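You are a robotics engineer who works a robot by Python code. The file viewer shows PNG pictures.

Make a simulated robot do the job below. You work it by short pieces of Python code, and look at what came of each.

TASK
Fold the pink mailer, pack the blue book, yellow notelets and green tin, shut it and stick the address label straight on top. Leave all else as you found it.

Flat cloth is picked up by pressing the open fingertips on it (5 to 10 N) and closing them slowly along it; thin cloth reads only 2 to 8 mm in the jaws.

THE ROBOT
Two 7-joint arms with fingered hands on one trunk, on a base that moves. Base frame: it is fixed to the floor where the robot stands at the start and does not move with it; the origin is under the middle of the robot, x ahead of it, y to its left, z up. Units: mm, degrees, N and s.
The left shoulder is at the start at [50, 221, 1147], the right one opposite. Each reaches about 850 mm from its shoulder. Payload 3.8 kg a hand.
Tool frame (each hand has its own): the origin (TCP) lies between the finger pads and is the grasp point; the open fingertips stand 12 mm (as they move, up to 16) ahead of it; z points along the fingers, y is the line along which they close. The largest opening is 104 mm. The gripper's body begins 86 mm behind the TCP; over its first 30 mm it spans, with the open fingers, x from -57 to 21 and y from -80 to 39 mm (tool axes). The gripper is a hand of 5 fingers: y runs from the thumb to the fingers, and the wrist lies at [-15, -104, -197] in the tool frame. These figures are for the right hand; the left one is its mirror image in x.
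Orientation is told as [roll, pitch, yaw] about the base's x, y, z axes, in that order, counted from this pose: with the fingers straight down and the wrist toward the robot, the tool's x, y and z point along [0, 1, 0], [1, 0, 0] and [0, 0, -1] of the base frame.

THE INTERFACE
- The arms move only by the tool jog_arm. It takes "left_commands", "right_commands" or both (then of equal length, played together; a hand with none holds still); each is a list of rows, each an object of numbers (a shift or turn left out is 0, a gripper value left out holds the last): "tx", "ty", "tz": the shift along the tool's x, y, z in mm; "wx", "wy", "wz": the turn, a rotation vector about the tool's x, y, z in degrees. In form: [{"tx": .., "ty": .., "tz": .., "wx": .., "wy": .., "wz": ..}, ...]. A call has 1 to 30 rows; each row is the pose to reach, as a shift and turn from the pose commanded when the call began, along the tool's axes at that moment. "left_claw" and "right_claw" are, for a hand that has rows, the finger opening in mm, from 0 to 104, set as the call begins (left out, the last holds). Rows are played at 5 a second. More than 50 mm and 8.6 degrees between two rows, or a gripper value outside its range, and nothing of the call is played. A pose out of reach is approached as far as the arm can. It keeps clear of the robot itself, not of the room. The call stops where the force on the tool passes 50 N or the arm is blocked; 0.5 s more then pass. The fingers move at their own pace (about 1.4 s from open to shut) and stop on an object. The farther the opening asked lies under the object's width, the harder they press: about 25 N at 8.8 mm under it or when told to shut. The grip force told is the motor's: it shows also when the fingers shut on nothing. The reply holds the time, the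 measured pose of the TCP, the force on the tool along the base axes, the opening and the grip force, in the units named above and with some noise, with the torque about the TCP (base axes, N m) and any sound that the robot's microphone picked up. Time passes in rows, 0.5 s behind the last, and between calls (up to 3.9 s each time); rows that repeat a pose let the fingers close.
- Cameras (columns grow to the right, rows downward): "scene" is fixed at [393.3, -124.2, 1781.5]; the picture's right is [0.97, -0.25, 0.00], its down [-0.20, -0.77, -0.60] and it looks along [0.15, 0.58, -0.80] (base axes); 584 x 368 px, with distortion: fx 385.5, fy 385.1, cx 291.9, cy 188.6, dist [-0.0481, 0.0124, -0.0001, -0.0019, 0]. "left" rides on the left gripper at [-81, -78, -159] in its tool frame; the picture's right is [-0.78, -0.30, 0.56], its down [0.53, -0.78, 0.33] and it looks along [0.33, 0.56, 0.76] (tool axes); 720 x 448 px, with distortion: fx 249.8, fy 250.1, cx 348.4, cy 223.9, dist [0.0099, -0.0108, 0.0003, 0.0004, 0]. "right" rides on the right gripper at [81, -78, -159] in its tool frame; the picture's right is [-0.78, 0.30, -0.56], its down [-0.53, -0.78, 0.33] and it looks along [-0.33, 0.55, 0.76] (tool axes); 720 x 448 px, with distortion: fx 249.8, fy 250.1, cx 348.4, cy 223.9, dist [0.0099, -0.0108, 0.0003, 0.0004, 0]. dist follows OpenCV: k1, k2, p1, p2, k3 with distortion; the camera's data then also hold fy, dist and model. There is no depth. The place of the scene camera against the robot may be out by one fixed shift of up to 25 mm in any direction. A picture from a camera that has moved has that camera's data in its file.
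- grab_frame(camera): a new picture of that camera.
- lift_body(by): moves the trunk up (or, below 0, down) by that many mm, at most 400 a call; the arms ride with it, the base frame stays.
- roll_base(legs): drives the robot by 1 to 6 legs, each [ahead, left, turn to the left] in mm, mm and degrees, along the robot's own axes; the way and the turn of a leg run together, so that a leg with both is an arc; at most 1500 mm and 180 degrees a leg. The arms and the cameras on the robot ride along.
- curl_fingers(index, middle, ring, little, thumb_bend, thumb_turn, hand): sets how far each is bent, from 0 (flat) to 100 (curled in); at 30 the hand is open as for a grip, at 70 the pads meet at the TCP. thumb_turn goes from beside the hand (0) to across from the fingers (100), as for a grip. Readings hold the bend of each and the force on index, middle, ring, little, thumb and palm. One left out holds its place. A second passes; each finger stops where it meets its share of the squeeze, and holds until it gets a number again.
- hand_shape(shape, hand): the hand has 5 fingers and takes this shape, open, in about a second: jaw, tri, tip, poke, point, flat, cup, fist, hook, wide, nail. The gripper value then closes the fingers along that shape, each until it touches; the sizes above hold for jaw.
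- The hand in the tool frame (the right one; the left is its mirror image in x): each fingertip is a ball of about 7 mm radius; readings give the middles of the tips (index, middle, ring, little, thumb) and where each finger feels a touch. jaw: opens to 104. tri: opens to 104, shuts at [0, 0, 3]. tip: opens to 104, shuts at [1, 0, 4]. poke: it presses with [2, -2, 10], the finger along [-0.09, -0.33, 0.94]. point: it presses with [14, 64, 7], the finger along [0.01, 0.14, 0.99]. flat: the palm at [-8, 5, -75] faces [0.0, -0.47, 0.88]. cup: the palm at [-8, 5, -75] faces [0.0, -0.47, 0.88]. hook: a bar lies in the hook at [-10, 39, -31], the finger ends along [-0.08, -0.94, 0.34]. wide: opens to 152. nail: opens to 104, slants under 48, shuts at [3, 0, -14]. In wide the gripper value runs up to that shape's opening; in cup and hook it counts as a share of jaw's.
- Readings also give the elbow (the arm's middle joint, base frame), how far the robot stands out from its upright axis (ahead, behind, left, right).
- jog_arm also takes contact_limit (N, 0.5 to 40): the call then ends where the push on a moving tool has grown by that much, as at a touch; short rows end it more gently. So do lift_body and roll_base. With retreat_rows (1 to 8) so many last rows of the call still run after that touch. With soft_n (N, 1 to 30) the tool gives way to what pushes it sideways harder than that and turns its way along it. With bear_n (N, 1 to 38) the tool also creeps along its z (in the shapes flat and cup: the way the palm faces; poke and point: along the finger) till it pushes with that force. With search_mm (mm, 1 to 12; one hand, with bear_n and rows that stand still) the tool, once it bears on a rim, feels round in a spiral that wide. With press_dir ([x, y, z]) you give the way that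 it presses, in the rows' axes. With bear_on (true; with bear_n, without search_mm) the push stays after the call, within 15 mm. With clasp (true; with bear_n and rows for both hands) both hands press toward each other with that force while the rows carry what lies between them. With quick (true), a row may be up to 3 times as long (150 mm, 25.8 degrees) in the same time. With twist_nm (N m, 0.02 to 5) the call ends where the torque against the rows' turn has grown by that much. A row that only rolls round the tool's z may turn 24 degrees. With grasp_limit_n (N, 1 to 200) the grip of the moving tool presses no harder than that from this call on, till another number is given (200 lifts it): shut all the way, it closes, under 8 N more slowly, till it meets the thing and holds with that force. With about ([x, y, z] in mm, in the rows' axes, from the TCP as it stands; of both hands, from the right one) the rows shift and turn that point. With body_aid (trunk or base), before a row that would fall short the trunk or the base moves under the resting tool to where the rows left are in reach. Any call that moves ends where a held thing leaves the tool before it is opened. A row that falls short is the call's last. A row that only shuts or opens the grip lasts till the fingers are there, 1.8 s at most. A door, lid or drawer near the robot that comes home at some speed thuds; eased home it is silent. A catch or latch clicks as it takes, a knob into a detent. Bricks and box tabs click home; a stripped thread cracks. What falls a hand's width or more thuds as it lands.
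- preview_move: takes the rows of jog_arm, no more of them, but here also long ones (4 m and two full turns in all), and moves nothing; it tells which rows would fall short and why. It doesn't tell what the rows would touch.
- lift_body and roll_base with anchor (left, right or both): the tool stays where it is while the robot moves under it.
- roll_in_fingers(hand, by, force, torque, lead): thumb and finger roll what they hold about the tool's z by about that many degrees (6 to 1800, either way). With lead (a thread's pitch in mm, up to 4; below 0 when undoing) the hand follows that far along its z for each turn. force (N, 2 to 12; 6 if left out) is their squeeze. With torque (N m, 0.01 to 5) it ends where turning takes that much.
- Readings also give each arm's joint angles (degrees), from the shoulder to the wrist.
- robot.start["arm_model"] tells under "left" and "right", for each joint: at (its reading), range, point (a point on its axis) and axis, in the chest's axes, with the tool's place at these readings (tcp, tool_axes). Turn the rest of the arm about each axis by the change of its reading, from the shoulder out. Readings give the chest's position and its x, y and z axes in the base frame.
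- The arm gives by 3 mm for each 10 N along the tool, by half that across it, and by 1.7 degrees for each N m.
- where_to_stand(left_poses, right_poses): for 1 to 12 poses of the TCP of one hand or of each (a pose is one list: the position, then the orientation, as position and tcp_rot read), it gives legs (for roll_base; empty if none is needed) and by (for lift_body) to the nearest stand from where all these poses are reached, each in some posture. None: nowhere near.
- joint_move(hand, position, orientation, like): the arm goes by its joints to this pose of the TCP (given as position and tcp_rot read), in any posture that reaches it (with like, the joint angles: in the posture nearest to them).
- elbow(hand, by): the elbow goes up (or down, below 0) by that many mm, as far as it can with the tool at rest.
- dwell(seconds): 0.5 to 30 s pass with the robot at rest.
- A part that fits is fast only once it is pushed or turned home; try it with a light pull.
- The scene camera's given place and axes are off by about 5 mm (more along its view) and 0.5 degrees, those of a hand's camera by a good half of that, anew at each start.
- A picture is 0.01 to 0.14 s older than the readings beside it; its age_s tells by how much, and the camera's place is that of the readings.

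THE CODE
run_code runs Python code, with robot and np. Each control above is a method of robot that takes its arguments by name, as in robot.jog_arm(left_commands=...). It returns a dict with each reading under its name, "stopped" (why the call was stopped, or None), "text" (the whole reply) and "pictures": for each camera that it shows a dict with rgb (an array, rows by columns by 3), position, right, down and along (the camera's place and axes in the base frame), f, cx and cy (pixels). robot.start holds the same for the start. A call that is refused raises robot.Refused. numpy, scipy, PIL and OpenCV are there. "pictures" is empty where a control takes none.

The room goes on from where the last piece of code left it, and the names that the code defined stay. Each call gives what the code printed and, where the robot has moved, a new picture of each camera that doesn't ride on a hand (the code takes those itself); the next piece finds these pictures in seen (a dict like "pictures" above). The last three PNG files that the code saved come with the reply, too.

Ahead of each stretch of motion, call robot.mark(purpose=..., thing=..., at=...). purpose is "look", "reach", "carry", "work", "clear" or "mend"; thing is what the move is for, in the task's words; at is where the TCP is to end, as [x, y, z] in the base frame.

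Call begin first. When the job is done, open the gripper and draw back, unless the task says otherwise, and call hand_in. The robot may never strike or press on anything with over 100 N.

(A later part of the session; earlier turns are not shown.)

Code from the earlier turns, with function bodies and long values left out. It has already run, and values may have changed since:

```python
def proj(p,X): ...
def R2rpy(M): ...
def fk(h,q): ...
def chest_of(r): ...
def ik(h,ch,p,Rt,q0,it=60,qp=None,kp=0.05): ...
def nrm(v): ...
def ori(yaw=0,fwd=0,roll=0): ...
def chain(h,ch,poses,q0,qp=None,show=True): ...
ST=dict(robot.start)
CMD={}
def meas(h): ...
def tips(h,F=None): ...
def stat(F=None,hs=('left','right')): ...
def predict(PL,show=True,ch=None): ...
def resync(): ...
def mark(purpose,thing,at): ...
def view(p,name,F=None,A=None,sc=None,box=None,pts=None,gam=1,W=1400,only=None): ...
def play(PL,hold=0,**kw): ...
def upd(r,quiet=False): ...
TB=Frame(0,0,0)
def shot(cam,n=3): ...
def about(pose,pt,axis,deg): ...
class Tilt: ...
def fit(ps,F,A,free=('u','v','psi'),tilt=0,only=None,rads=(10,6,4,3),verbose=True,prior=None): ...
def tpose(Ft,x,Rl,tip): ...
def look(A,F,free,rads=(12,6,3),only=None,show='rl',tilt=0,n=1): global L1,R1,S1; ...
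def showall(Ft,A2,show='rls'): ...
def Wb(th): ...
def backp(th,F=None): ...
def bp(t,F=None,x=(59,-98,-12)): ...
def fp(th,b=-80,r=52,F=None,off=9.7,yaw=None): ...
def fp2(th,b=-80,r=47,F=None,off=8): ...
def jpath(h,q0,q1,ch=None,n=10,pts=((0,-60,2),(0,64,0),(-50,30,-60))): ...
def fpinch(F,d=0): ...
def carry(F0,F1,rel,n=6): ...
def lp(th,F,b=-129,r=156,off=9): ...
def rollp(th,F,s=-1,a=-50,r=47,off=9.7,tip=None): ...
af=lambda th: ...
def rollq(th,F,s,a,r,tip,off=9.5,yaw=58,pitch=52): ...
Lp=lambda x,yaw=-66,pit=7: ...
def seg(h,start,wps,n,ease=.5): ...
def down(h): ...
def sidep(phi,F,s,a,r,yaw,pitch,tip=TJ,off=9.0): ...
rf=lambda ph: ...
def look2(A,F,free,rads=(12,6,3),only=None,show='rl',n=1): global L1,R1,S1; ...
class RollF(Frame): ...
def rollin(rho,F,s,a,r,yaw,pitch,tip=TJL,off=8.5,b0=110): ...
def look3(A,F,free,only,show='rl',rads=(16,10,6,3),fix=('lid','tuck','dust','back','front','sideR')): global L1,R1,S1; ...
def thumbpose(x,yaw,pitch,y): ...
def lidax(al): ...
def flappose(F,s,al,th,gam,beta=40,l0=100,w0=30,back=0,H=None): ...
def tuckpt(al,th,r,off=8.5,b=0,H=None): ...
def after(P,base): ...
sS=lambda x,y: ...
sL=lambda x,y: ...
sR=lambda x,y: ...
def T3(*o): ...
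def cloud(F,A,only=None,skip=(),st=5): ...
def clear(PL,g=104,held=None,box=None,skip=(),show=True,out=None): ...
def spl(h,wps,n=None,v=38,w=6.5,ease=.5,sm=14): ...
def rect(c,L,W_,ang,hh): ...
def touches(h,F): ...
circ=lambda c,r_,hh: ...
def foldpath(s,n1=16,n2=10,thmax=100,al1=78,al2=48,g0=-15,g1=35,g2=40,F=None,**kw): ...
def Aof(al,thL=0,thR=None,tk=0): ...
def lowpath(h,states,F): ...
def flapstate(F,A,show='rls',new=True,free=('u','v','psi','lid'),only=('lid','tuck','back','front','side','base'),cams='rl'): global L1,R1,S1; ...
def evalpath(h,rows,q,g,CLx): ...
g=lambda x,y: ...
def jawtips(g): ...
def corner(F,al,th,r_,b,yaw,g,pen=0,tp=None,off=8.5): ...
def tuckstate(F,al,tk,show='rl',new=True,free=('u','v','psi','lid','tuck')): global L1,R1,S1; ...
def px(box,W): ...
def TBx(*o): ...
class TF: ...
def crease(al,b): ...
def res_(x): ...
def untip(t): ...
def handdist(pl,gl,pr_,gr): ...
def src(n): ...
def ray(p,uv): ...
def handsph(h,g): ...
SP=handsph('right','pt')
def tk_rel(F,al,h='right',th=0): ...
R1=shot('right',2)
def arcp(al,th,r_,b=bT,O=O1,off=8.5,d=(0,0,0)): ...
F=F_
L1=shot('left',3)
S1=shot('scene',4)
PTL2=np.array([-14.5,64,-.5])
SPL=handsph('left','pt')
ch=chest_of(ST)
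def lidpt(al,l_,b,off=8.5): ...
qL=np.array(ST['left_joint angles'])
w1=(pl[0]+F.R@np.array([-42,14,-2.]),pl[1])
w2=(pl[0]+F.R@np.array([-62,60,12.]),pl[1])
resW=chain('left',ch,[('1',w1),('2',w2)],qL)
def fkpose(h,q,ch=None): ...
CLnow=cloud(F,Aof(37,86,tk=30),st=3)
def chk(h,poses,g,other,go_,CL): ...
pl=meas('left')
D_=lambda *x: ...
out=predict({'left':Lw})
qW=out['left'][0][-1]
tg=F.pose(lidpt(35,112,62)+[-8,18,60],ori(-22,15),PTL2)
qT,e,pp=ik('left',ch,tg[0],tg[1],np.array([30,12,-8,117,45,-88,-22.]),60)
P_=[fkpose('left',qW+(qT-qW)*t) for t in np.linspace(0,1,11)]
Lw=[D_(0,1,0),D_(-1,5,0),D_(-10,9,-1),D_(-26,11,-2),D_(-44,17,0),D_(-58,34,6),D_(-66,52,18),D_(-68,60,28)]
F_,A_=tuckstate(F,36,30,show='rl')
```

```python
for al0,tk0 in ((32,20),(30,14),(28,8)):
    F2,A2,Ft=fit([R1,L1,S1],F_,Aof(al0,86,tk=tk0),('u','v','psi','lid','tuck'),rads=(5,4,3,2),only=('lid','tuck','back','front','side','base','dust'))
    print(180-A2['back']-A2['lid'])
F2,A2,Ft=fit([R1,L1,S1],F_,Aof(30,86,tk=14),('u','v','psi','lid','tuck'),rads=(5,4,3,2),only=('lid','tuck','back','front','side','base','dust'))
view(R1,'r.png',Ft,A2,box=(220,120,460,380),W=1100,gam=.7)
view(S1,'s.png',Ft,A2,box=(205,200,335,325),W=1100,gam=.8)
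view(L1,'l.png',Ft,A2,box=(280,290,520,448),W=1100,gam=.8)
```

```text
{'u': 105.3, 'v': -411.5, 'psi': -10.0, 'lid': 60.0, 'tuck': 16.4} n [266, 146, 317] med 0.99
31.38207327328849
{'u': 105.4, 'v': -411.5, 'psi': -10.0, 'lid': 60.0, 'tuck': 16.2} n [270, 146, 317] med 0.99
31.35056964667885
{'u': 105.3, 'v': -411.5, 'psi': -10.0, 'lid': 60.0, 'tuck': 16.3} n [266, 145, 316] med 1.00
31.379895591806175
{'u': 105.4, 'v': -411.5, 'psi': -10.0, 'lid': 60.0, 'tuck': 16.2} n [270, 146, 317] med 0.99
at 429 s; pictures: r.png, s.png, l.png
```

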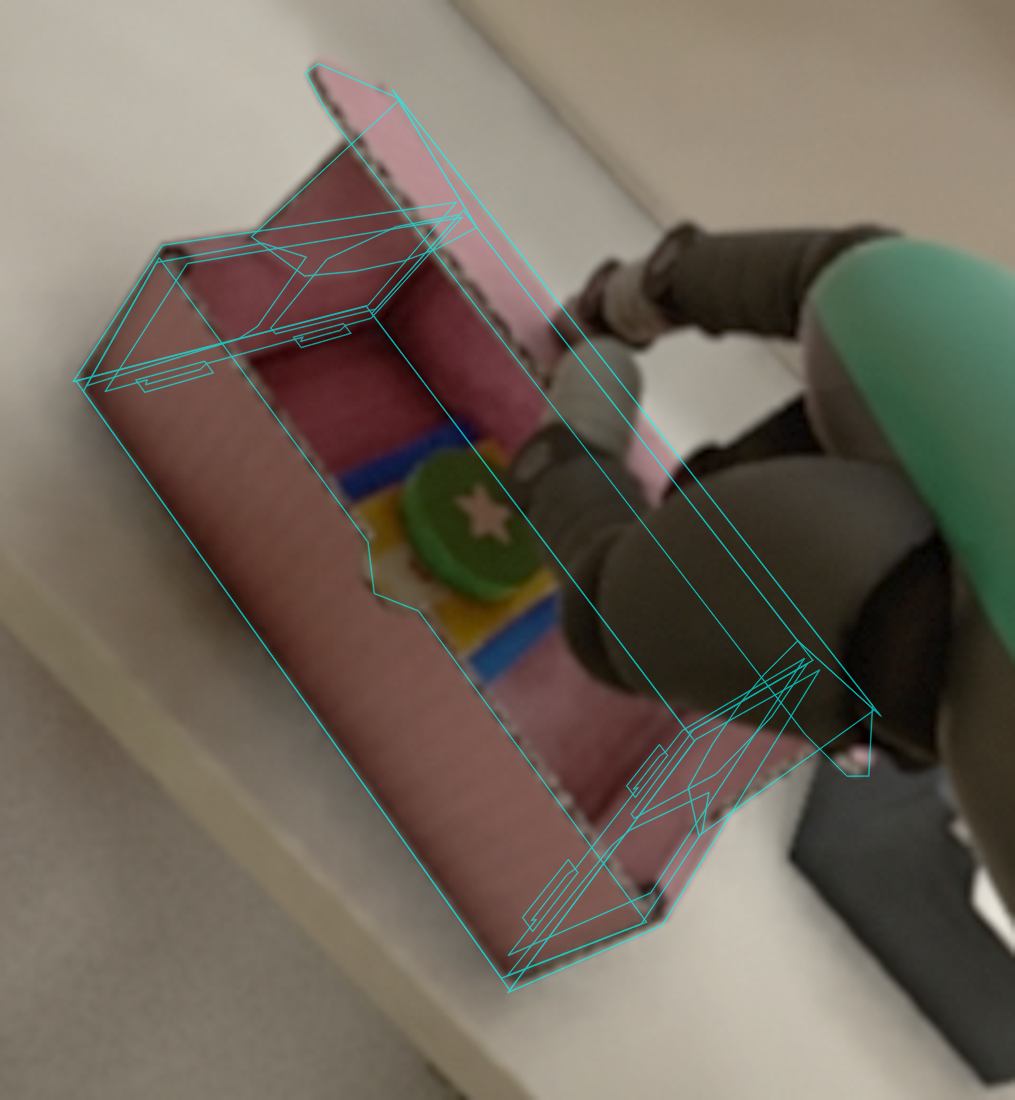

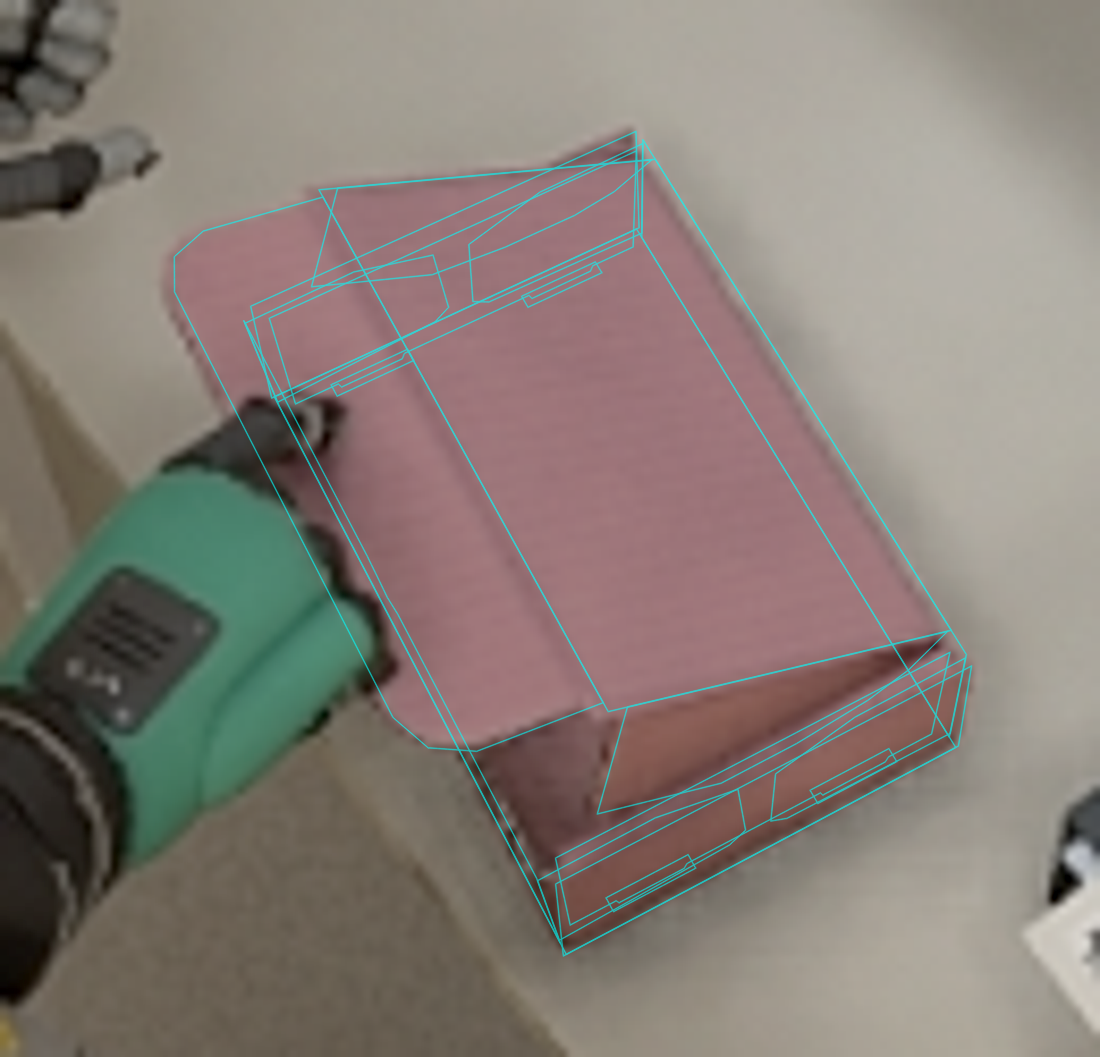

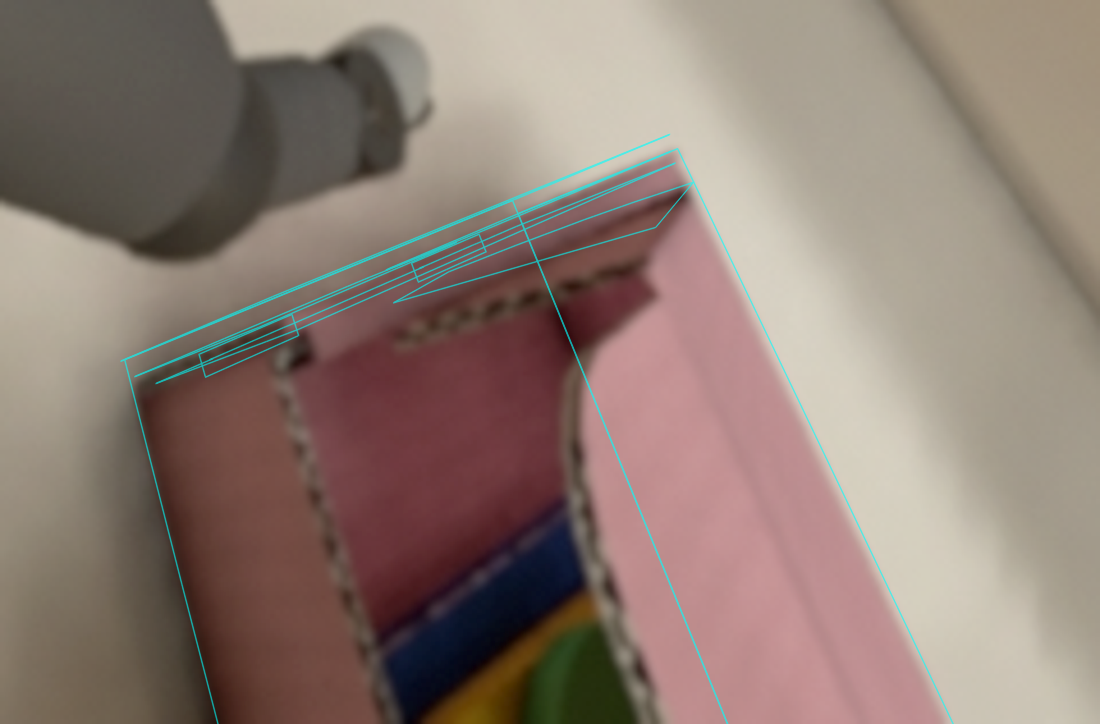

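```python
F=F2; AL=31.4; resync(); print(tips('right',F)[0].round(1), ST['right_fingertips'][0]); tk_rel(F,AL,th=16.2)
PT2=np.array([14.6,65.3,-1.1]); bT=8
def arcp(al,th,r_,pit=18,yaw=31,b=bT,off=8.0,d=(0,0,0)): return F.pose(tuckpt(al,th,r_,off=off,b=b)+np.array(d,float),ori(yaw,pit),PT2)
ps=[arcp(AL,16,42,b=10.5,off=12),arcp(AL,16,50,off=12.5),arcp(AL,16,51.5,off=8.5)]
for th,ex,pit in ((22,1.5,18.5),(28,3.5,19.5),(34,5.5,21),(40,7,23),(46,8,25),(52,9,27),(57,9.5,29)):
    ps.append(arcp(AL,th,51.5-0.122*(th-16-(pit-18)),pit=pit,yaw=31-(pit-18)*.25,d=(ex,0,0)))
print([F.inv(p[0]+p[1]@PT2).round(1).tolist() for p in ps])
PL={'right':ps}; out=predict(PL)
for i,th in ((1,16),(5,30),(9,52)):
    X=ps[i][0]+SP[:,:3]@ps[i][1].T; d=cloud(F,Aof(AL,86,tk=th),only=('lid','tuck','front'))[0].query(X)[0]-SP[:,3]-1.5; print(i,d[2:].min().round())
```

```text
[-77.7  11.1 152.6] [13.3, 62.2, 0.5]
tip r 35.4 off 7.2 b 11.1
[[-82.7, 10.5, 159.1], [-90.3, 8.0, 161.7], [-92.8, 8.0, 158.2], [-92.8, 8.0, 152.6], [-91.6, 8.0, 147.3], [-89.9, 8.0, 142.1], [-88.3, 8.0, 136.9], [-86.6, 8.0, 131.8], [-84.4, 8.0, 126.9], [-82.5, 8.0, 122.9]]
pred right 10 rows; err 0.0 q [  56   29  -91  132  -19 -102   87] elb [ -63. -794.  186.] elb v -794.0 -783.0 wr v max -494.0 wr [-197. -494.  212.]
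1 16.0
5 9.0
9 5.0
at 429 s; pictures: none, as the robot has not moved
```

```python
PT2=np.array([14.3,63.5,-0.2])
ps=[arcp(AL,16,42,b=10.5,off=12),arcp(AL,16,49.5,off=12.5),arcp(AL,16,51,off=8.5)]
for th,ex,pit in ((22,1.5,18.5),(28,3.5,19.5),(34,5.5,21),(40,7,23),(46,8,25)):
    ps.append(arcp(AL,th,51-0.122*(th-16-(pit-18)),pit=pit,yaw=31-(pit-18)*.25,d=(ex,0,0)))
mark('work','tuck flap of the pink mailer',ps[-1][0])
r=play({'right':ps})
def state(F,al,tks,show='rs',new=True,box_r=(200,110,480,400)):
    global R1,L1,S1
    if new: R1=shot('right',2); L1=shot('left',2); S1=shot('scene',2)
    F_,A_,Ft=fit([R1,L1,S1],F,Aof(al,86,tk=tks[0]),('u','v','psi'),rads=(14,9,5,3),only=('back','front','side','base'),verbose=False)
    res=[]
    for a0,t0 in ([(al,t) for t in tks]+[(al-4,t-12) for t in tks[:1]]):
        F2,A2,Ft=fit([R1,L1,S1],F_,Aof(a0,86,tk=t0),('u','v','psi','lid','tuck'),rads=(6,4,3,2),only=('lid','tuck','back','front','side','base','dust'))
        res.append((F2,A2,Ft))
    F2,A2,Ft=res[0]; al=180-A2['back']-A2['lid']; print('alpha',[round(180-x[1]['back']-x[1]['lid'],1) for x in res]); stat(F2); touches('right',F2); touches('left',F2); tk_rel(F2,al,th=A2['tuck'])
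    pt=np.r_[tips('right')[:1],tips('left')[:1]]
    if 'r' in show: view(R1,'r.png',Ft,A2,box=box_r,W=1100,gam=.7,pts=pt)
    if 'l' in show: view(L1,'l.png',Ft,A2,box=(150,100,650,448),W=1200,gam=.8,pts=pt)
    if 's' in show:
        c=proj(S1,Ft.o+[0,0,70])[0]; view(S1,'s.png',Ft,A2,pts=pt,box=(int(c[0]-75),int(c[1]-65),int(c[0]+65),int(c[1]+65)),W=1000,gam=.8)
    return res
res=state(F,30.5,[38,44])
```

```text
{'u': 105.4, 'v': -411.7, 'psi': -10.1, 'lid': 66.9, 'tuck': 18.3} n [251, 141, 311] med 0.97
{'u': 105.5, 'v': -411.7, 'psi': -10.1, 'lid': 66.9, 'tuck': 18.4} n [251, 141, 311] med 0.99
{'u': 105.5, 'v': -411.6, 'psi': -10.1, 'lid': 66.9, 'tuck': 18.4} n [250, 141, 310] med 0.98
alpha [np.float64(24.5), np.float64(24.5), np.float64(24.5)]
t 431.1 base [64.2, -1.7, 41.4] chest [70.5, 6.2, 1151.6]
left tcp [-89.9 160.7 133.9] rpy [-70.4   4.7  82.9] F [-0.9  0.1 -0.6] gap 33.7 jaw ff [0.1, 0.0, 0.0, 0.0, 0.0, 0.0]
   idx [-81.3 184.5 136.3] thumb [-89.9 135.9 134.5] q [  3  38 -24 131 -21 -56 136] elbT [-470. -156.  128.]
right tcp [-130.2  -32.   105.9] rpy [ -0.1 -25.   29.4] F [-1.3 -0.4  1.1] gap 96.0 point ff [1.6, 0.0, 0.0, 0.0, 0.1, 0.1]
   idx [-87.4   8.  132. ] thumb [-124.1   -7.7  143.8] q [  57   29  -87  134  -12 -103   84] elbT [ -60. -791.  194.]
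tcp [-130.2  -32.   105.9]
[-88.4   8.5 125.7] [ 1.  -3.2  5.4] 1.6
tcp [-89.9 160.7 133.9]
tip r 35.1 off 6.4 b 8.0
at 431 s; pictures: scene, r.png, s.png
```

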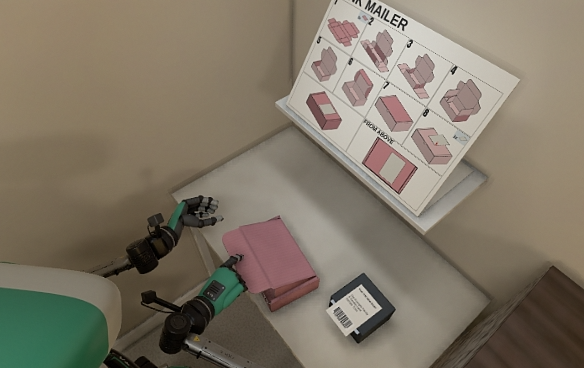

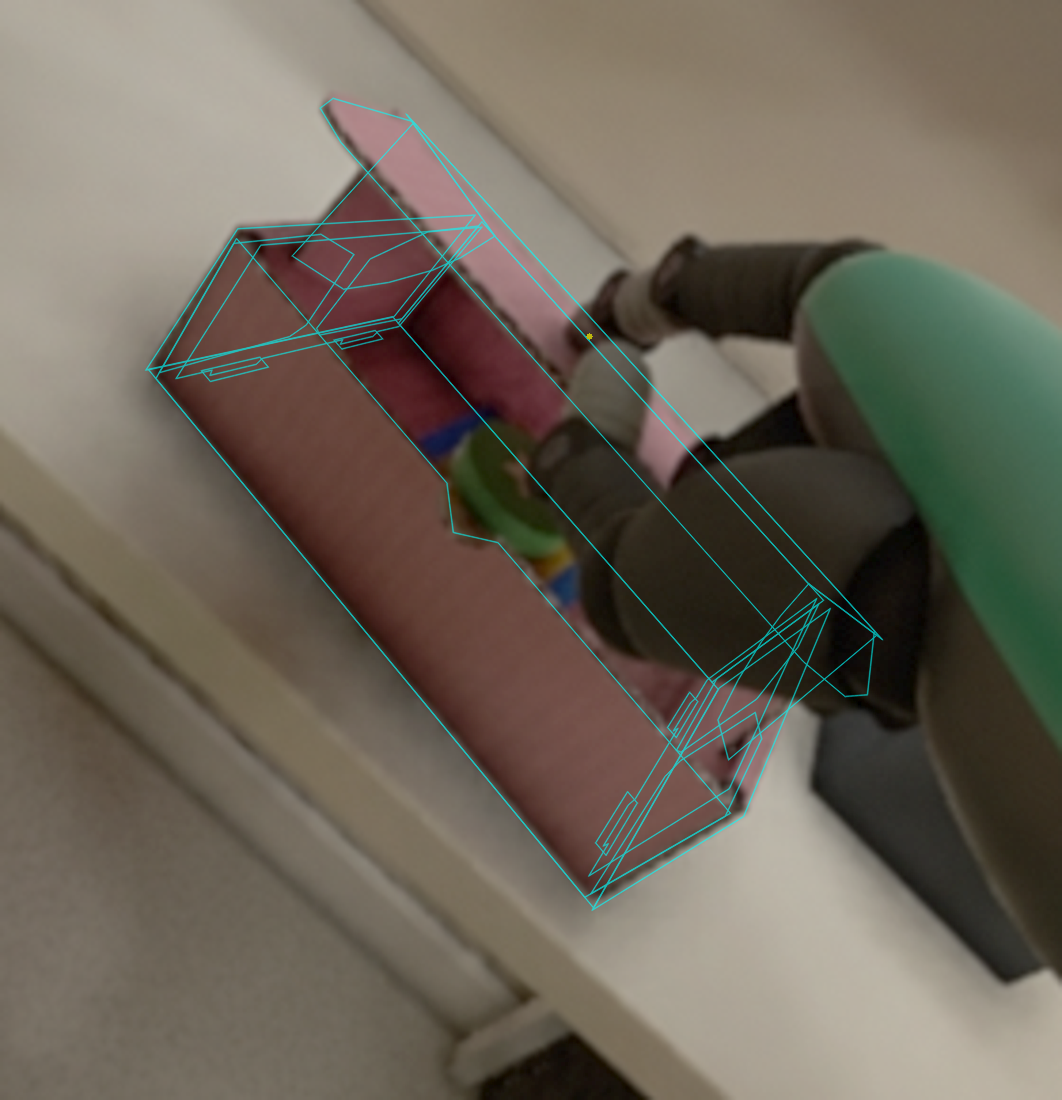

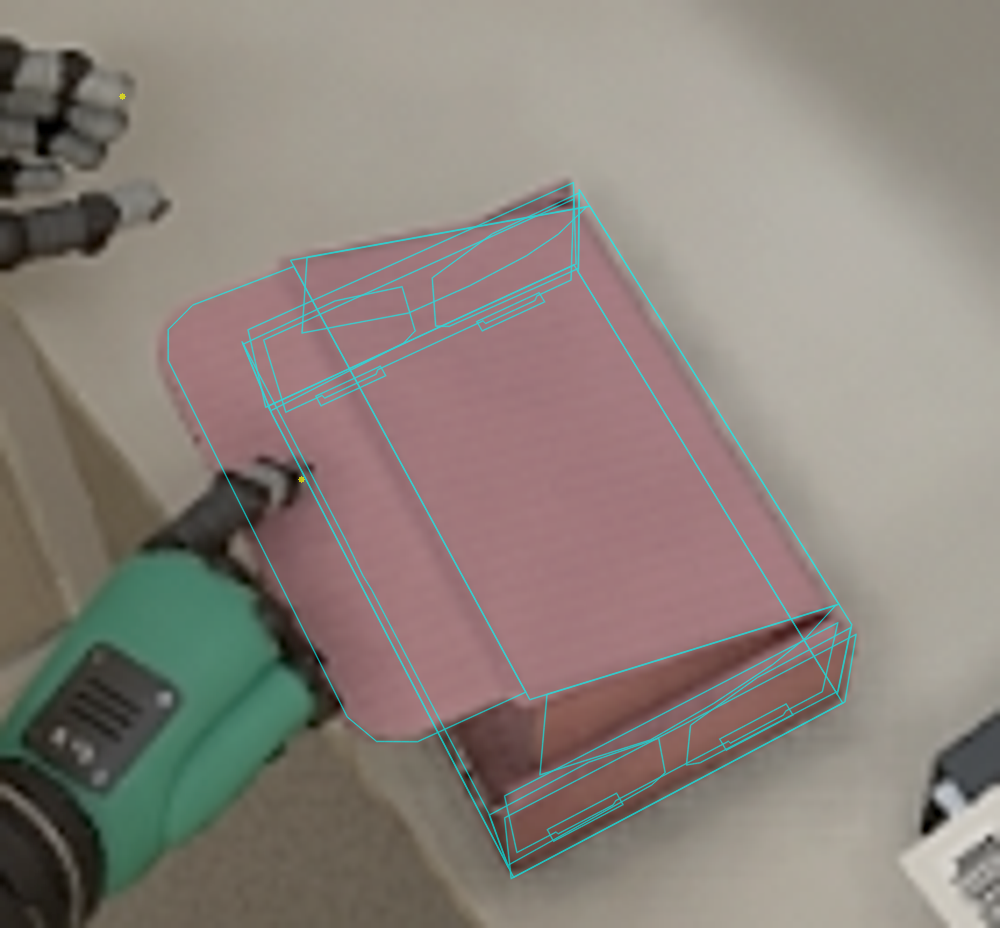

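```python
F,A_,Ft=res[0]; AL=24.5; resync(); ch=chest_of(ST)
PTL2=np.array([-14.3,63.5,-.2])
CLn=cloud(F,Aof(24.5,86,tk=18),st=3); CL0=cloud(F,Aof(2,86,tk=18),st=3)
qL=np.array(ST['left_joint angles'])
for yaw,pit,roll in ((-15,12,0),(-22,12,0),(-30,12,0),(-22,18,0),(-22,12,-8)):
    ps=F.pose([-22,109,75.5],ori(yaw,pit,roll),PTL2); X=ps[0]+SPL[:,:3]@ps[1].T
    d,k=CLn[0].query(X); d=d-SPL[:,3]-1.5; j=d[1:].argmin()+1
    q,e,pp=ik('left',ch,ps[0],ps[1],np.array([25,12,-8,110,45,-80,-22.]),60)
    print(yaw,pit,roll,'clr %.1f'%d[j],j,CLn[1][k[j]],q.round().astype(int),'err %.1f'%max(e),TB.inv(pp[3]).round(),TB.inv(pp[5]).round(),'z',(ps[1][:,2]@F.R).round(2))
# wall-contact curve
def wallcurve(al,W=(-76.6,65.3)):
    C=np.array([71.5-137*np.cos(np.radians(al)),65+137*np.sin(np.radians(al))]); v=np.array(W)-C; D=np.linalg.norm(v)
    ph=np.degrees(np.arctan2(-v[1],-v[0])-np.arcsin(1.5/D)); return ph+al,ph,np.sqrt(D*D-2.25)
for al in (2,3,4,5,7,9,12,15,18,21,23): print(al,np.round(wallcurve(al),1),np.round(wallcurve(al,(-72,65.5)),1))
bT=62
way=[(24.5,18,51,25,28),(12,18,51,29,26),(2.3,18,50,33,24),(5,45,48.5,44,22),(7.5,59,48,53,20),(12,73,47.5,58,20),(18,83,47,60,20),(24,92,46.5,60,20),(24,102,45.5,61,20),(19,99,45,61,20)]
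PS=[(str(w_),arcp(w_[0],w_[1],w_[2],pit=w_[3],yaw=w_[4],b=bT)) for w_ in way]
chain('right',ch,PS,ST['right_joint angles'])
pL=F.pose([-22,109,75.5],ori(-22,12),PTL2)
for w_,(n_,ps) in zip(way,PS):
    X=ps[0]+SP[:,:3]@ps[1].T; c=cloud(F,Aof(w_[0],86,tk=w_[1]),only=('lid','tuck','front','side')); d=c[0].query(X)[0]-SP[:,3]-1.5
    XT=TB.inv(X); dt=np.linalg.norm(np.c_[np.maximum(0,-XT[:,0]),np.maximum(0,XT[:,2])],axis=1)-SP[:,3]
    print(w_,F.inv(ps[0]+ps[1]@PT2).round(),'box',d[2:].min().round(),'table',dt.min().round(),dt.argmin(),'hand',handdist(pL,'pt',ps,'pt'))
```

```text
-15 12 0 clr 3.2 1 dustL [ 19  16  -6 111  42 -76 -27] err 0.0 [-368. -222.   97.] [ -70. -187.  233.] z [ 0.2  -0.05 -0.98]
-22 12 0 clr 3.9 1 dustL [ 22  18  -5 106  50 -78 -34] err 0.0 [-355. -210.  104.] [ -55. -167.  233.] z [ 0.19 -0.08 -0.98]
-30 12 0 clr 4.6 1 dustL [ 27  19  -6 100  57 -80 -43] err 0.0 [-338. -199.  114.] [ -35. -146.  233.] z [ 0.18 -0.1  -0.98]
-22 18 0 clr 4.5 1 dustL [ 18  17  -3 106  54 -72 -39] err 0.0 [-372. -219.   97.] [ -68. -158.  211.] z [ 0.29 -0.12 -0.95]
-22 12 -8 clr 6.4 1 dustL [ 25  17  -4 100  56 -81 -34] err 0.0 [-341. -208.  109.] [ -40. -144.  227.] z [ 0.14 -0.21 -0.97]
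2 [16.7 14.7 12. ] [24.  22.   7.7]
3 [27.8 24.8 13.1] [38.8 35.8  9.3]
4 [37.1 33.1 14.6] [49.4 45.4 11.2]
5 [44.8 39.8 16.4] [57.  52.  13.3]
7 [56.3 49.3 20.3] [67.3 60.3 17.8]
9 [64.3 55.3 24.7] [73.8 64.8 22.4]
12 [72.7 60.7 31.5] [80.4 68.4 29.5]
15 [78.6 63.6 38.5] [84.9 69.9 36.7]
18 [83.2 65.2 45.6] [88.5 70.5 43.8]
21 [86.9 65.9 52.8] [91.5 70.5 51. ]
23 [89.1 66.1 57.6] [93.3 70.3 55.8]
(24.5, 18, 51, 25, 28) [  58   16  -86  124  -12 -106   83] err 0/0 elb [ -62. -726.  183.] wr [-200. -433.  243.]
(12, 18, 51, 29, 26) [  55   14  -94  118  -21 -106   89] err 0/0 elb [ -76. -720.  168.] wr [-221. -425.  187.]
(2.3, 18, 50, 33, 24) [  53   12  -99  111  -27 -105   95] err 0/0 elb [ -87. -714.  157.] wr [-231. -418.  138.]
(5, 45, 48.5, 44, 22) [  52    9 -105  101  -38 -105  102] err 0/0 elb [ -97. -703.  150.] wr [-235. -414.   77.]
(7.5, 59, 48, 53, 20) [  51    6 -108   91  -45 -107  107] err 0/0 elb [-105. -689.  146.] wr [-232. -406.   35.]
(12, 73, 47.5, 58, 20) [  51    6 -110   87  -48 -107  109] err 0/0 elb [-104. -686.  147.] wr [-222. -407.   18.]
(18, 83, 47, 60, 20) [  53    6 -110   88  -49 -108  108] err 0/0 elb [ -99. -688.  152.] wr [-214. -408.   21.]
(24, 92, 46.5, 60, 20) [  54    8 -109   90  -48 -107  107] err 0/0 elb [ -91. -692.  157.] wr [-207. -410.   34.]
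(24, 102, 45.5, 61, 20) [  54    8 -109   89  -49 -107  108] err 0/0 elb [ -91. -693.  158.] wr [-199. -411.   27.]
(19, 99, 45, 61, 20) [  53    7 -110   86  -49 -106  110] err 0/0 elb [ -96. -690.  153.] wr [-201. -410.   15.]
(24.5, 18, 51, 25, 28) [-103.   62.  136.] box 15.0 table 129.0 0 hand 59.0
(12, 18, 51, 29, 26) [-114.   62.   96.] box 18.0 table 90.0 0 hand 58.0
(2.3, 18, 50, 33, 24) [-116.   62.   65.] box 20.0 table 58.0 0 hand 63.0
(5, 45, 48.5, 44, 22) [-107.   62.   52.] box 23.0 table 39.0 5 hand 63.0
(7.5, 59, 48, 53, 20) [-100.   62.   50.] box 26.0 table 26.0 5 hand 61.0
(12, 73, 47.5, 58, 20) [-93.  62.  56.] box 27.0 table 21.0 5 hand 56.0
(18, 83, 47, 60, 20) [-86.  62.  68.] box 27.0 table 26.0 19 hand 50.0
(24, 92, 46.5, 60, 20) [-78.  62.  81.] box 25.0 table 28.0 19 hand 47.0
(24, 102, 45.5, 61, 20) [-71.  62.  78.] box 17.0 table 20.0 19 hand 46.0
(19, 99, 45, 61, 20) [-74.  62.  67.] box 21.0 table 14.0 19 hand 49.0
at 431 s; pictures: none, as the robot has not moved
```

```python
OL=ori(-22,14,-5)
tg=F.pose([-27,121,135],OL,PTL2)
qT,e,pp=ik('left',ch,tg[0],tg[1],np.array([25,16,-5,110,50,-82,-28.]),60); print(qT.round(),e,TB.inv(pp[3]))
P_=[fkpose('left',qL+(qT-qL)*t) for t in np.linspace(0,1,11)]
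chk('left',[p[0] for p in P_],'pt',meas('right'),'pt',CLn); print([TB.inv(p[1][3])[1].round() for p in P_])
print(R2rpy(tg[1]), R2rpy(meas('left')[1]), ST['left_tcp_rot'])
```

```text
[ 28.  18.  -1. 106.  57. -86. -31.] (np.float64(4.725166940718712e-06), np.float64(0.0)) [-331.4340446  -197.78486793  117.23943187]
0 tcp [-90. 162. 134.] box 61 19 tuck hand 44.0 min h 97 max v -161
1 tcp [-85. 176. 117.] box 63 20 tuck hand 60.0 min h 89 max v -151
2 tcp [-83. 186. 101.] box 66 20 tuck hand 77.0 min h 84 max v -141
3 tcp [-83. 191.  88.] box 69 20 tuck hand 95.0 min h 81 max v -132
4 tcp [-83. 192.  78.] box 70 20 tuck hand 113.0 min h 79 max v -127
5 tcp [-84. 189.  74.] box 70 20 tuck hand 111.0 min h 79 max v -127
6 tcp [-86. 184.  74.] box 66 19 sideL hand 110.0 min h 77 max v -131
7 tcp [-86. 178.  79.] box 61 19 tuck hand 114.0 min h 81 max v -132
8 tcp [-85. 171.  88.] box 54 19 tuck hand 121.0 min h 91 max v -119
9 tcp [-83. 164. 101.] box 38 0 dustL hand 124.0 min h 107 max v -105
10 tcp [-78. 157. 118.] box 25 0 lid hand 113.0 min h 128 max v -92
[np.float64(-157.0), np.float64(-161.0), np.float64(-165.0), np.float64(-169.0), np.float64(-173.0), np.float64(-177.0), np.float64(-181.0), np.float64(-185.0), np.float64(-189.0), np.float64(-193.0), np.float64(-198.0)]
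[ -5.         -14.          -7.98673042] [-70.4   4.7  96.9] [-70.4, 4.7, 96.9]
at 431 s; pictures: none, as the robot has not moved
```

```python
mark('reach','left wall of the pink mailer (to hold it down)',tg[0])
r=upd(robot.hand_shape(shape='point',hand='left'))
r=upd(robot.joint_move(hand='left',position=[round(float(x),1) for x in tg[0]],orientation=[round(float(x),2) for x in R2rpy(tg[1])],like=[float(round(x,1)) for x in qT]))
print(r['stopped']); cR=CMD['right']; resync(); CMD['right']=cR
res=state(F,24.5,[18],show='ls')
F2,A2,Ft=res[0]
FL,_,_=fit([L1],F2,A2,('u','v','psi'),rads=(6,4,3,2),only=('lid','tuck','back','front','side','base'))
FR,_,_=fit([R1],F2,A2,('u','v','psi'),rads=(6,4,3,2),only=('lid','tuck','back','front','side','base'))
```

```text
None
{'u': 105.5, 'v': -411.2, 'psi': -9.7, 'lid': 67.6, 'tuck': 17.5} n [265, 330, 307] med 0.77
{'u': 105.5, 'v': -411.2, 'psi': -9.7, 'lid': 67.6, 'tuck': 17.5} n [265, 330, 307] med 0.77
alpha [np.float64(23.8), np.float64(23.8)]
t 436.3 base [64.2, -1.7, 41.4] chest [70.7, 6.4, 1151.1]
left tcp [-77.2 158.8 117.9] rpy [ -5.1 -13.9 -22.5] F [ 0.7  0.1 -0.1] gap 96.1 point ff [0.0, 0.1, 0.0, 0.0, 0.1, 0.0]
   idx [-26.8 122.5 134. ] thumb [-61.2 136.9 152.8] q [ 29  20  -2 106  58 -85 -30] elbT [-333. -191.  121.]
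right tcp [-130.3  -31.3  105.5] rpy [ -0.1 -24.7  29. ] F [-1.1 -0.1  1.2] gap 0.2 point ff [0.9, 0.1, 0.1, 0.1, 0.1, 0.1]
   idx [-87.3   8.6 130.8] thumb [-123.9   -6.9  143.3] q [  57   29  -87  134  -11 -103   83] elbT [ -59. -792.  193.]
tcp [-130.3  -31.3  105.5]
[-88.2   8.5 124.6] [ 0.4 -3.3  5.3] 0.9
tcp [-77.2 158.8 117.9]
tip r 34.4 off 6.9 b 8.6
{'u': 104.6, 'v': -410.8, 'psi': -9.4} n [311] med 0.92
{'u': 106.4, 'v': -411.8, 'psi': -9.5} n [234] med 0.71
at 436 s; pictures: scene, l.png, s.png
```

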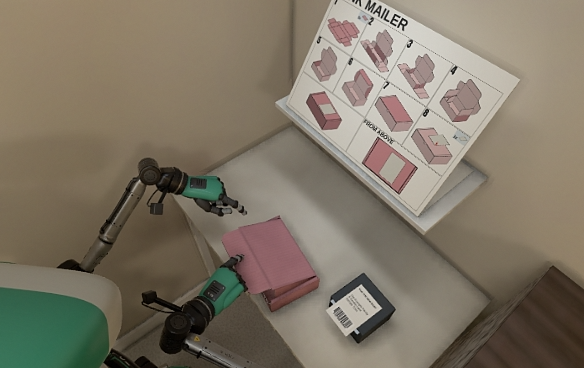

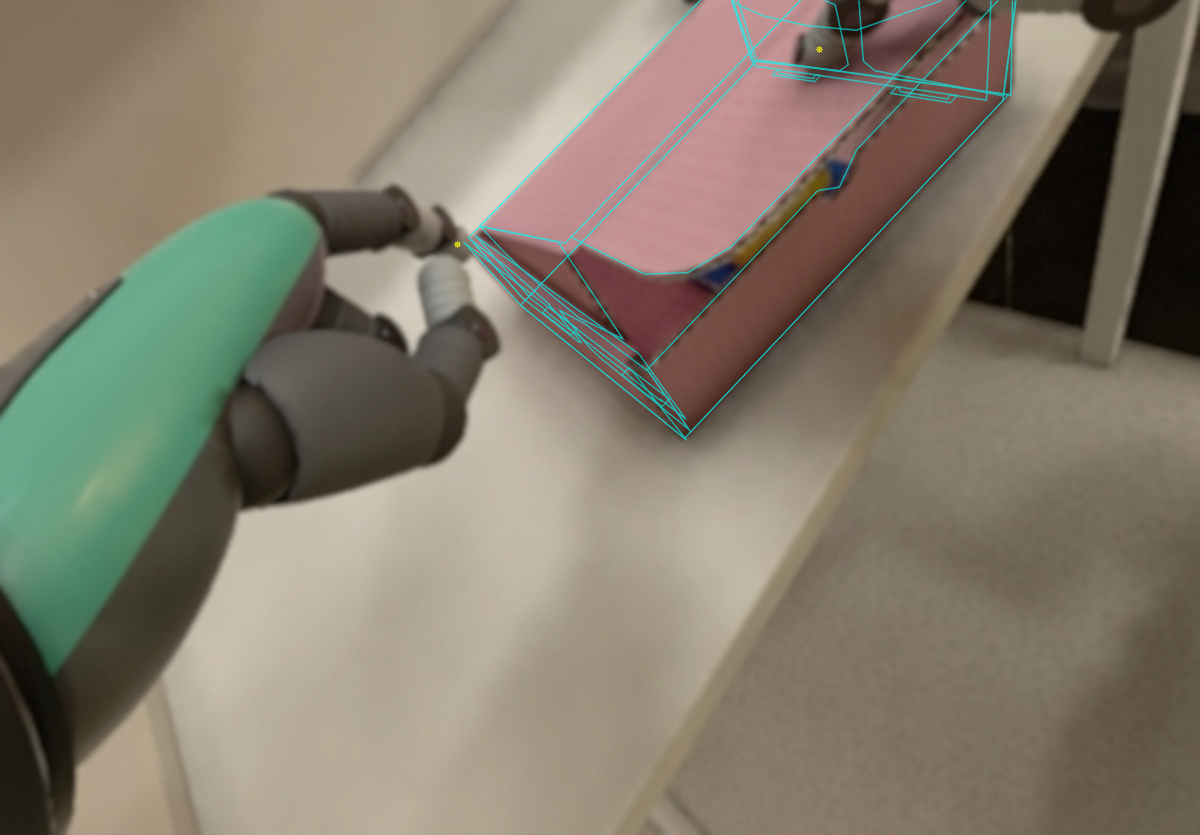

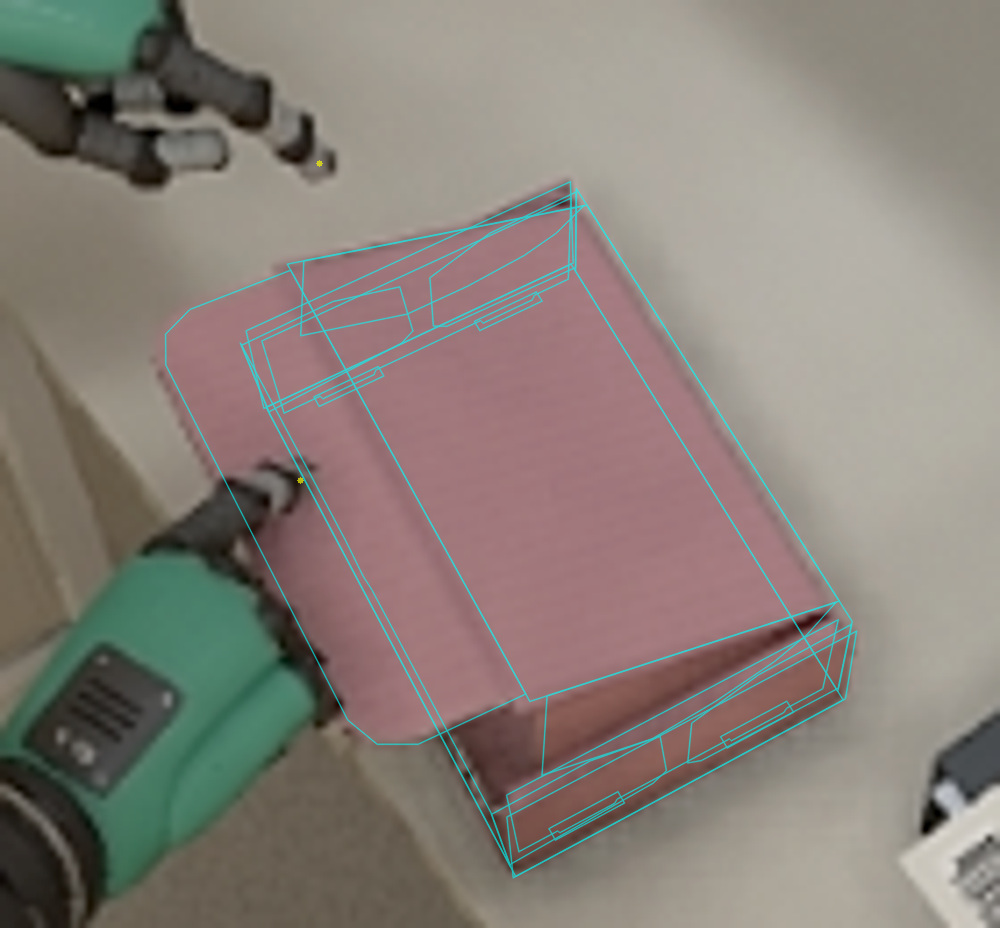

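```python
F=F2; AL=23.8; bT=62
lp=lambda a,b,h:F.pose([a,b,h],OL,PTL2)
Lr=seg('left',CMD['left'],[lp(-23.5,113,100),lp(-22,109.5,79.5)],6,.6)
Rr=seg('right',CMD['right'],[arcp(AL,17.5,38,pit=25,yaw=29,b=12,off=17),arcp(AL,17.5,49,pit=25,yaw=28,b=56,off=17),arcp(AL,17.5,51,pit=25,yaw=28,b=bT,off=12)],6,.4)
PL={'left':Lr,'right':Rr}; out=predict(PL); print([handdist(a,'pt',b,'pt') for a,b in zip(Lr,Rr)]); print([F.inv(p[0]+p[1]@PT2).round().tolist() for p in Rr])
mark('reach','left wall and tuck flap of the pink mailer',Lr[-1][0])
r=play(PL)
res=state(F,24,[17],show='l')
c=proj(L1,tips('left')[0])[0]; view(L1,'l2.png',res[0][2],res[0][1],box=(int(c[0]-40),int(c[1]-40),int(c[0]+70),int(c[1]+70)),W=900,gam=.8,pts=tips('left')[:1])
c=proj(S1,tips('left')[0])[0]; view(S1,'s.png',box=(int(c[0]-35),int(c[1]-30),int(c[0]+40),int(c[1]+40)),W=900,gam=.8,pts=tips('left')[:1]);
```

```text
pred left 6 rows; err 0.0 q [ 23  18  -4 104  55 -78 -35] elb [-353. -208.  105.] elb v -208.0 -193.0 wr v max -137.0 wr [ -52. -150.  227.]
pred right 6 rows; err 0.0 q [  58   16  -86  124  -11 -106   83] elb [ -61. -727.  184.] elb v -785.0 -727.0 wr v max -435.0 wr [-200. -435.  245.]
[np.float64(110.0), np.float64(100.0), np.float64(87.0), np.float64(78.0), np.float64(73.0), np.float64(69.0)]
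[[-89.0, 12.0, 140.0], [-92.0, 21.0, 142.0], [-95.0, 33.0, 142.0], [-98.0, 46.0, 142.0], [-101.0, 56.0, 143.0], [-103.0, 62.0, 138.0]]
  left off 2.1 mm 0.1 deg, force 0.7
{'u': 104.0, 'v': -410.6, 'psi': -9.4, 'lid': 66.1, 'tuck': 22.8} n [229, 298, 315] med 1.00
{'u': 104.0, 'v': -410.5, 'psi': -9.3, 'lid': 72.1, 'tuck': 1.2} n [191, 261, 309] med 1.03
alpha [np.float64(25.3), np.float64(19.3)]
t 438.0 base [64.3, -1.7, 41.4] chest [71.0, 6.3, 1151.0]
left tcp [-71.1 143.5  62.1] rpy [ -5.1 -14.  -22.2] F [-0.3  0.3 -0.6] gap 96.1 point ff [0.1, 0.1, 0.0, 0.0, 0.0, 0.0]
   idx [-20.4 107.6  78.3] thumb [-55.  121.7  97. ] q [ 23  18  -4 104  55 -78 -34] elbT [-353. -203.  104.]
right tcp [-144.8   22.2  110.1] rpy [  0.1 -24.9  27.3] F [ 1.5 -0.4  1.1] gap 96.0 point ff [1.3, 0.0, 0.0, 0.1, 0.1, 0.0]
   idx [-100.9   59.3  136.5] thumb [-137.8   46.3  148. ] q [  58   16  -86  124  -11 -106   83] elbT [ -63. -727.  180.]
tcp [-144.8   22.2  110.1]
[-102.1   59.9  130. ] [ 1.1 -3.4  5.5] 1.3
tcp [-71.1 143.5  62.1]
tip r 49.1 off 10.7 b 59.3
at 438 s; pictures: scene, l.png, l2.png, s.png
```

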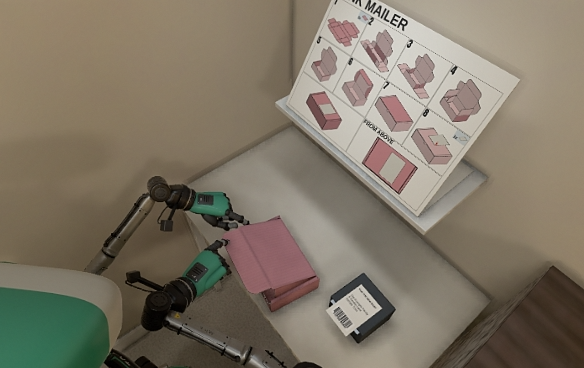

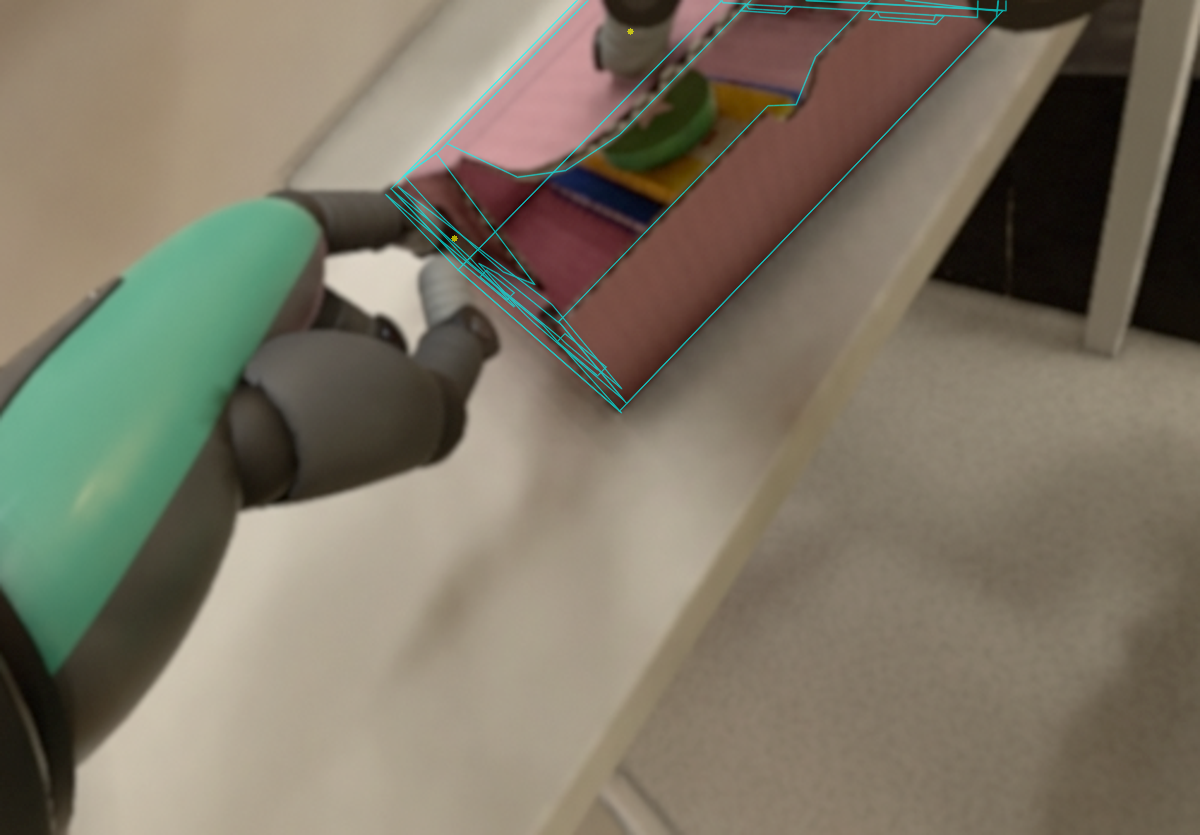

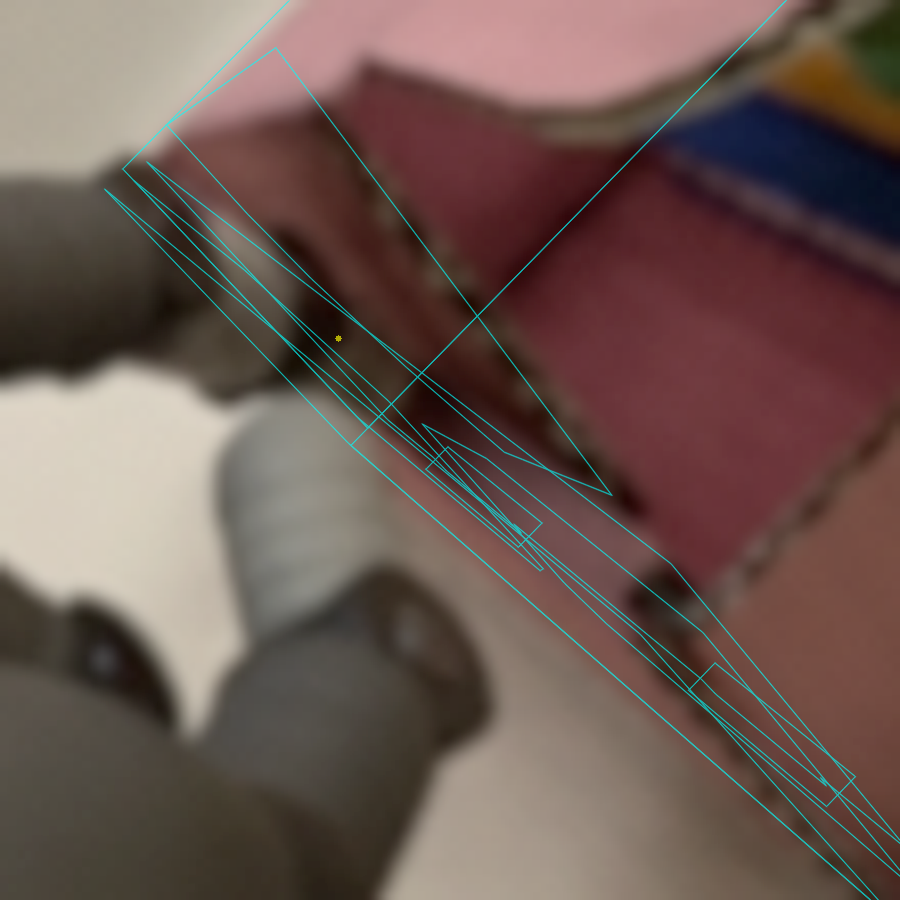

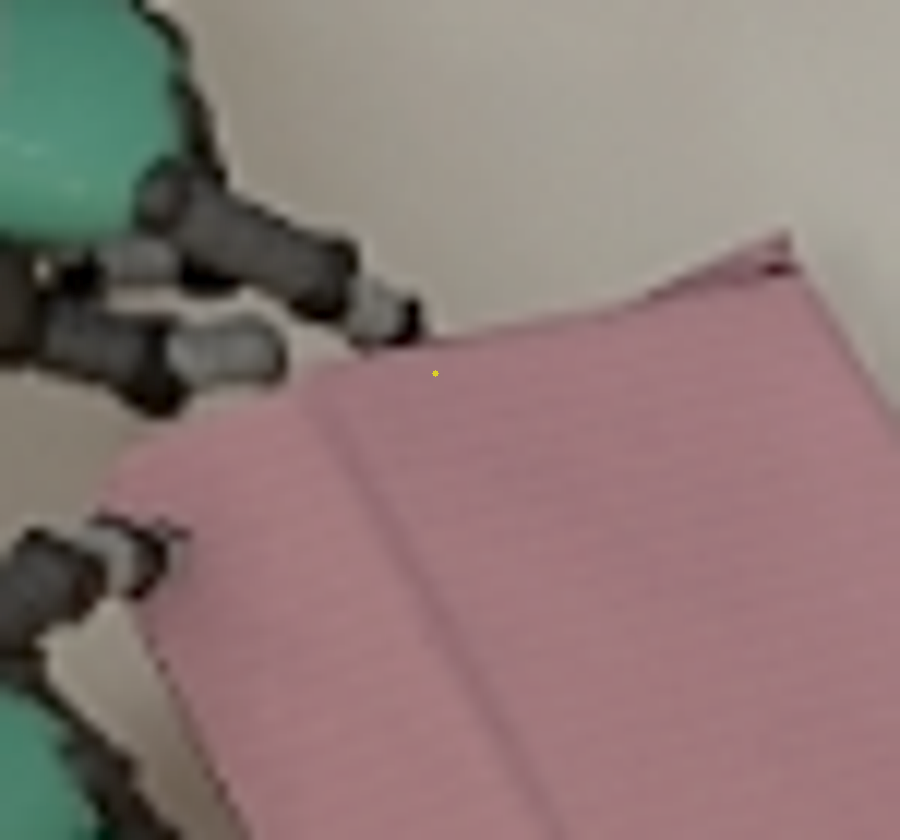

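```python
F=res[0][0]
m=meas('left'); c=CMD['left']; print(F.inv(c[0]+c[1]@PTL2).round(1),F.inv(m[0]+m[1]@PTL2).round(1))
t1=(c[0]+F.R@np.array([0,0.3,-3.]),c[1])
mark('work','pink mailer (hold it down by its left wall)',t1[0]+[0,0,-3])
r=play({'left':[t1]*6},bear_n=18,press_dir=down('left'),bear_on=True)
print(r['text'][:400])
res=state(F,25,[17],show='l')
```

```text
[-20.  109.2  79.5] [-19.7 107.2  78.9]
t: 439.7
left_position: [363.7, 452.6, 828.3]
left_tcp_rot: [-5.1, -16.5, -7.2]
left_force: [-5.1, 1.8, 15.3]
left_mean force: [-4.49, 1.85, 11.27]
left_still pressing with: 18
left_wrist_torque: [-0.39, -0.97, 0.01]
left_finger_gap: 0.0
left_gripper_force: 0.1
left_shape: point
left_bend: [26.0, 100.0, 100.0, 100.0, 98.0, 87.0]
left_finger forces: [14.4, 0.0, 0.1, 0.0, 0.1, 0.0]
left_fingertips: 
{'u': 104.9, 'v': -410.8, 'psi': -9.7, 'lid': 68.0, 'tuck': 15.6} n [235, 306, 316] med 0.97
{'u': 104.9, 'v': -410.8, 'psi': -9.7, 'lid': 68.0, 'tuck': 15.7} n [234, 309, 316] med 0.95
alpha [np.float64(23.4), np.float64(23.4)]
t 439.7 base [64.2, -1.7, 41.4] chest [67.8, 4.0, 1151.6]
left tcp [-73.7 144.2  49.7] rpy [ -5.1 -16.5 -21.6] F [-4.5  3.  15.3] gap 0.0 point ff [14.4, 0.0, 0.1, 0.0, 0.1, 0.0]
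   idx [-21.  108.1  71.4] thumb [-58.8 123.1  85.6] q [ 21  18  -3 102  57 -74 -38] elbT [-362. -214.   99.]
right tcp [-147.5   21.9  109.7] rpy [  0.  -25.   27.7] F [0.1 0.3 1.9] gap 0.1 point ff [0.7, 0.1, 0.0, 0.0, 0.0, 0.0]
   idx [-104.1   60.9  135.8] thumb [-140.8   46.   147.6] q [  58   16  -86  124  -11 -106   83] elbT [ -63. -727.  180.]
tcp [-147.5   21.9  109.7]
[-104.7   61.8  130.2] [ 1.1 -2.4  5. ] 0.7
tcp [-73.7 144.2  49.7]
[-20.8 106.   67.6] [-1.5 -0.2  4. ] 14.4
tip r 51.6 off 9.5 b 60.9
at 440 s; pictures: scene, l.png
```

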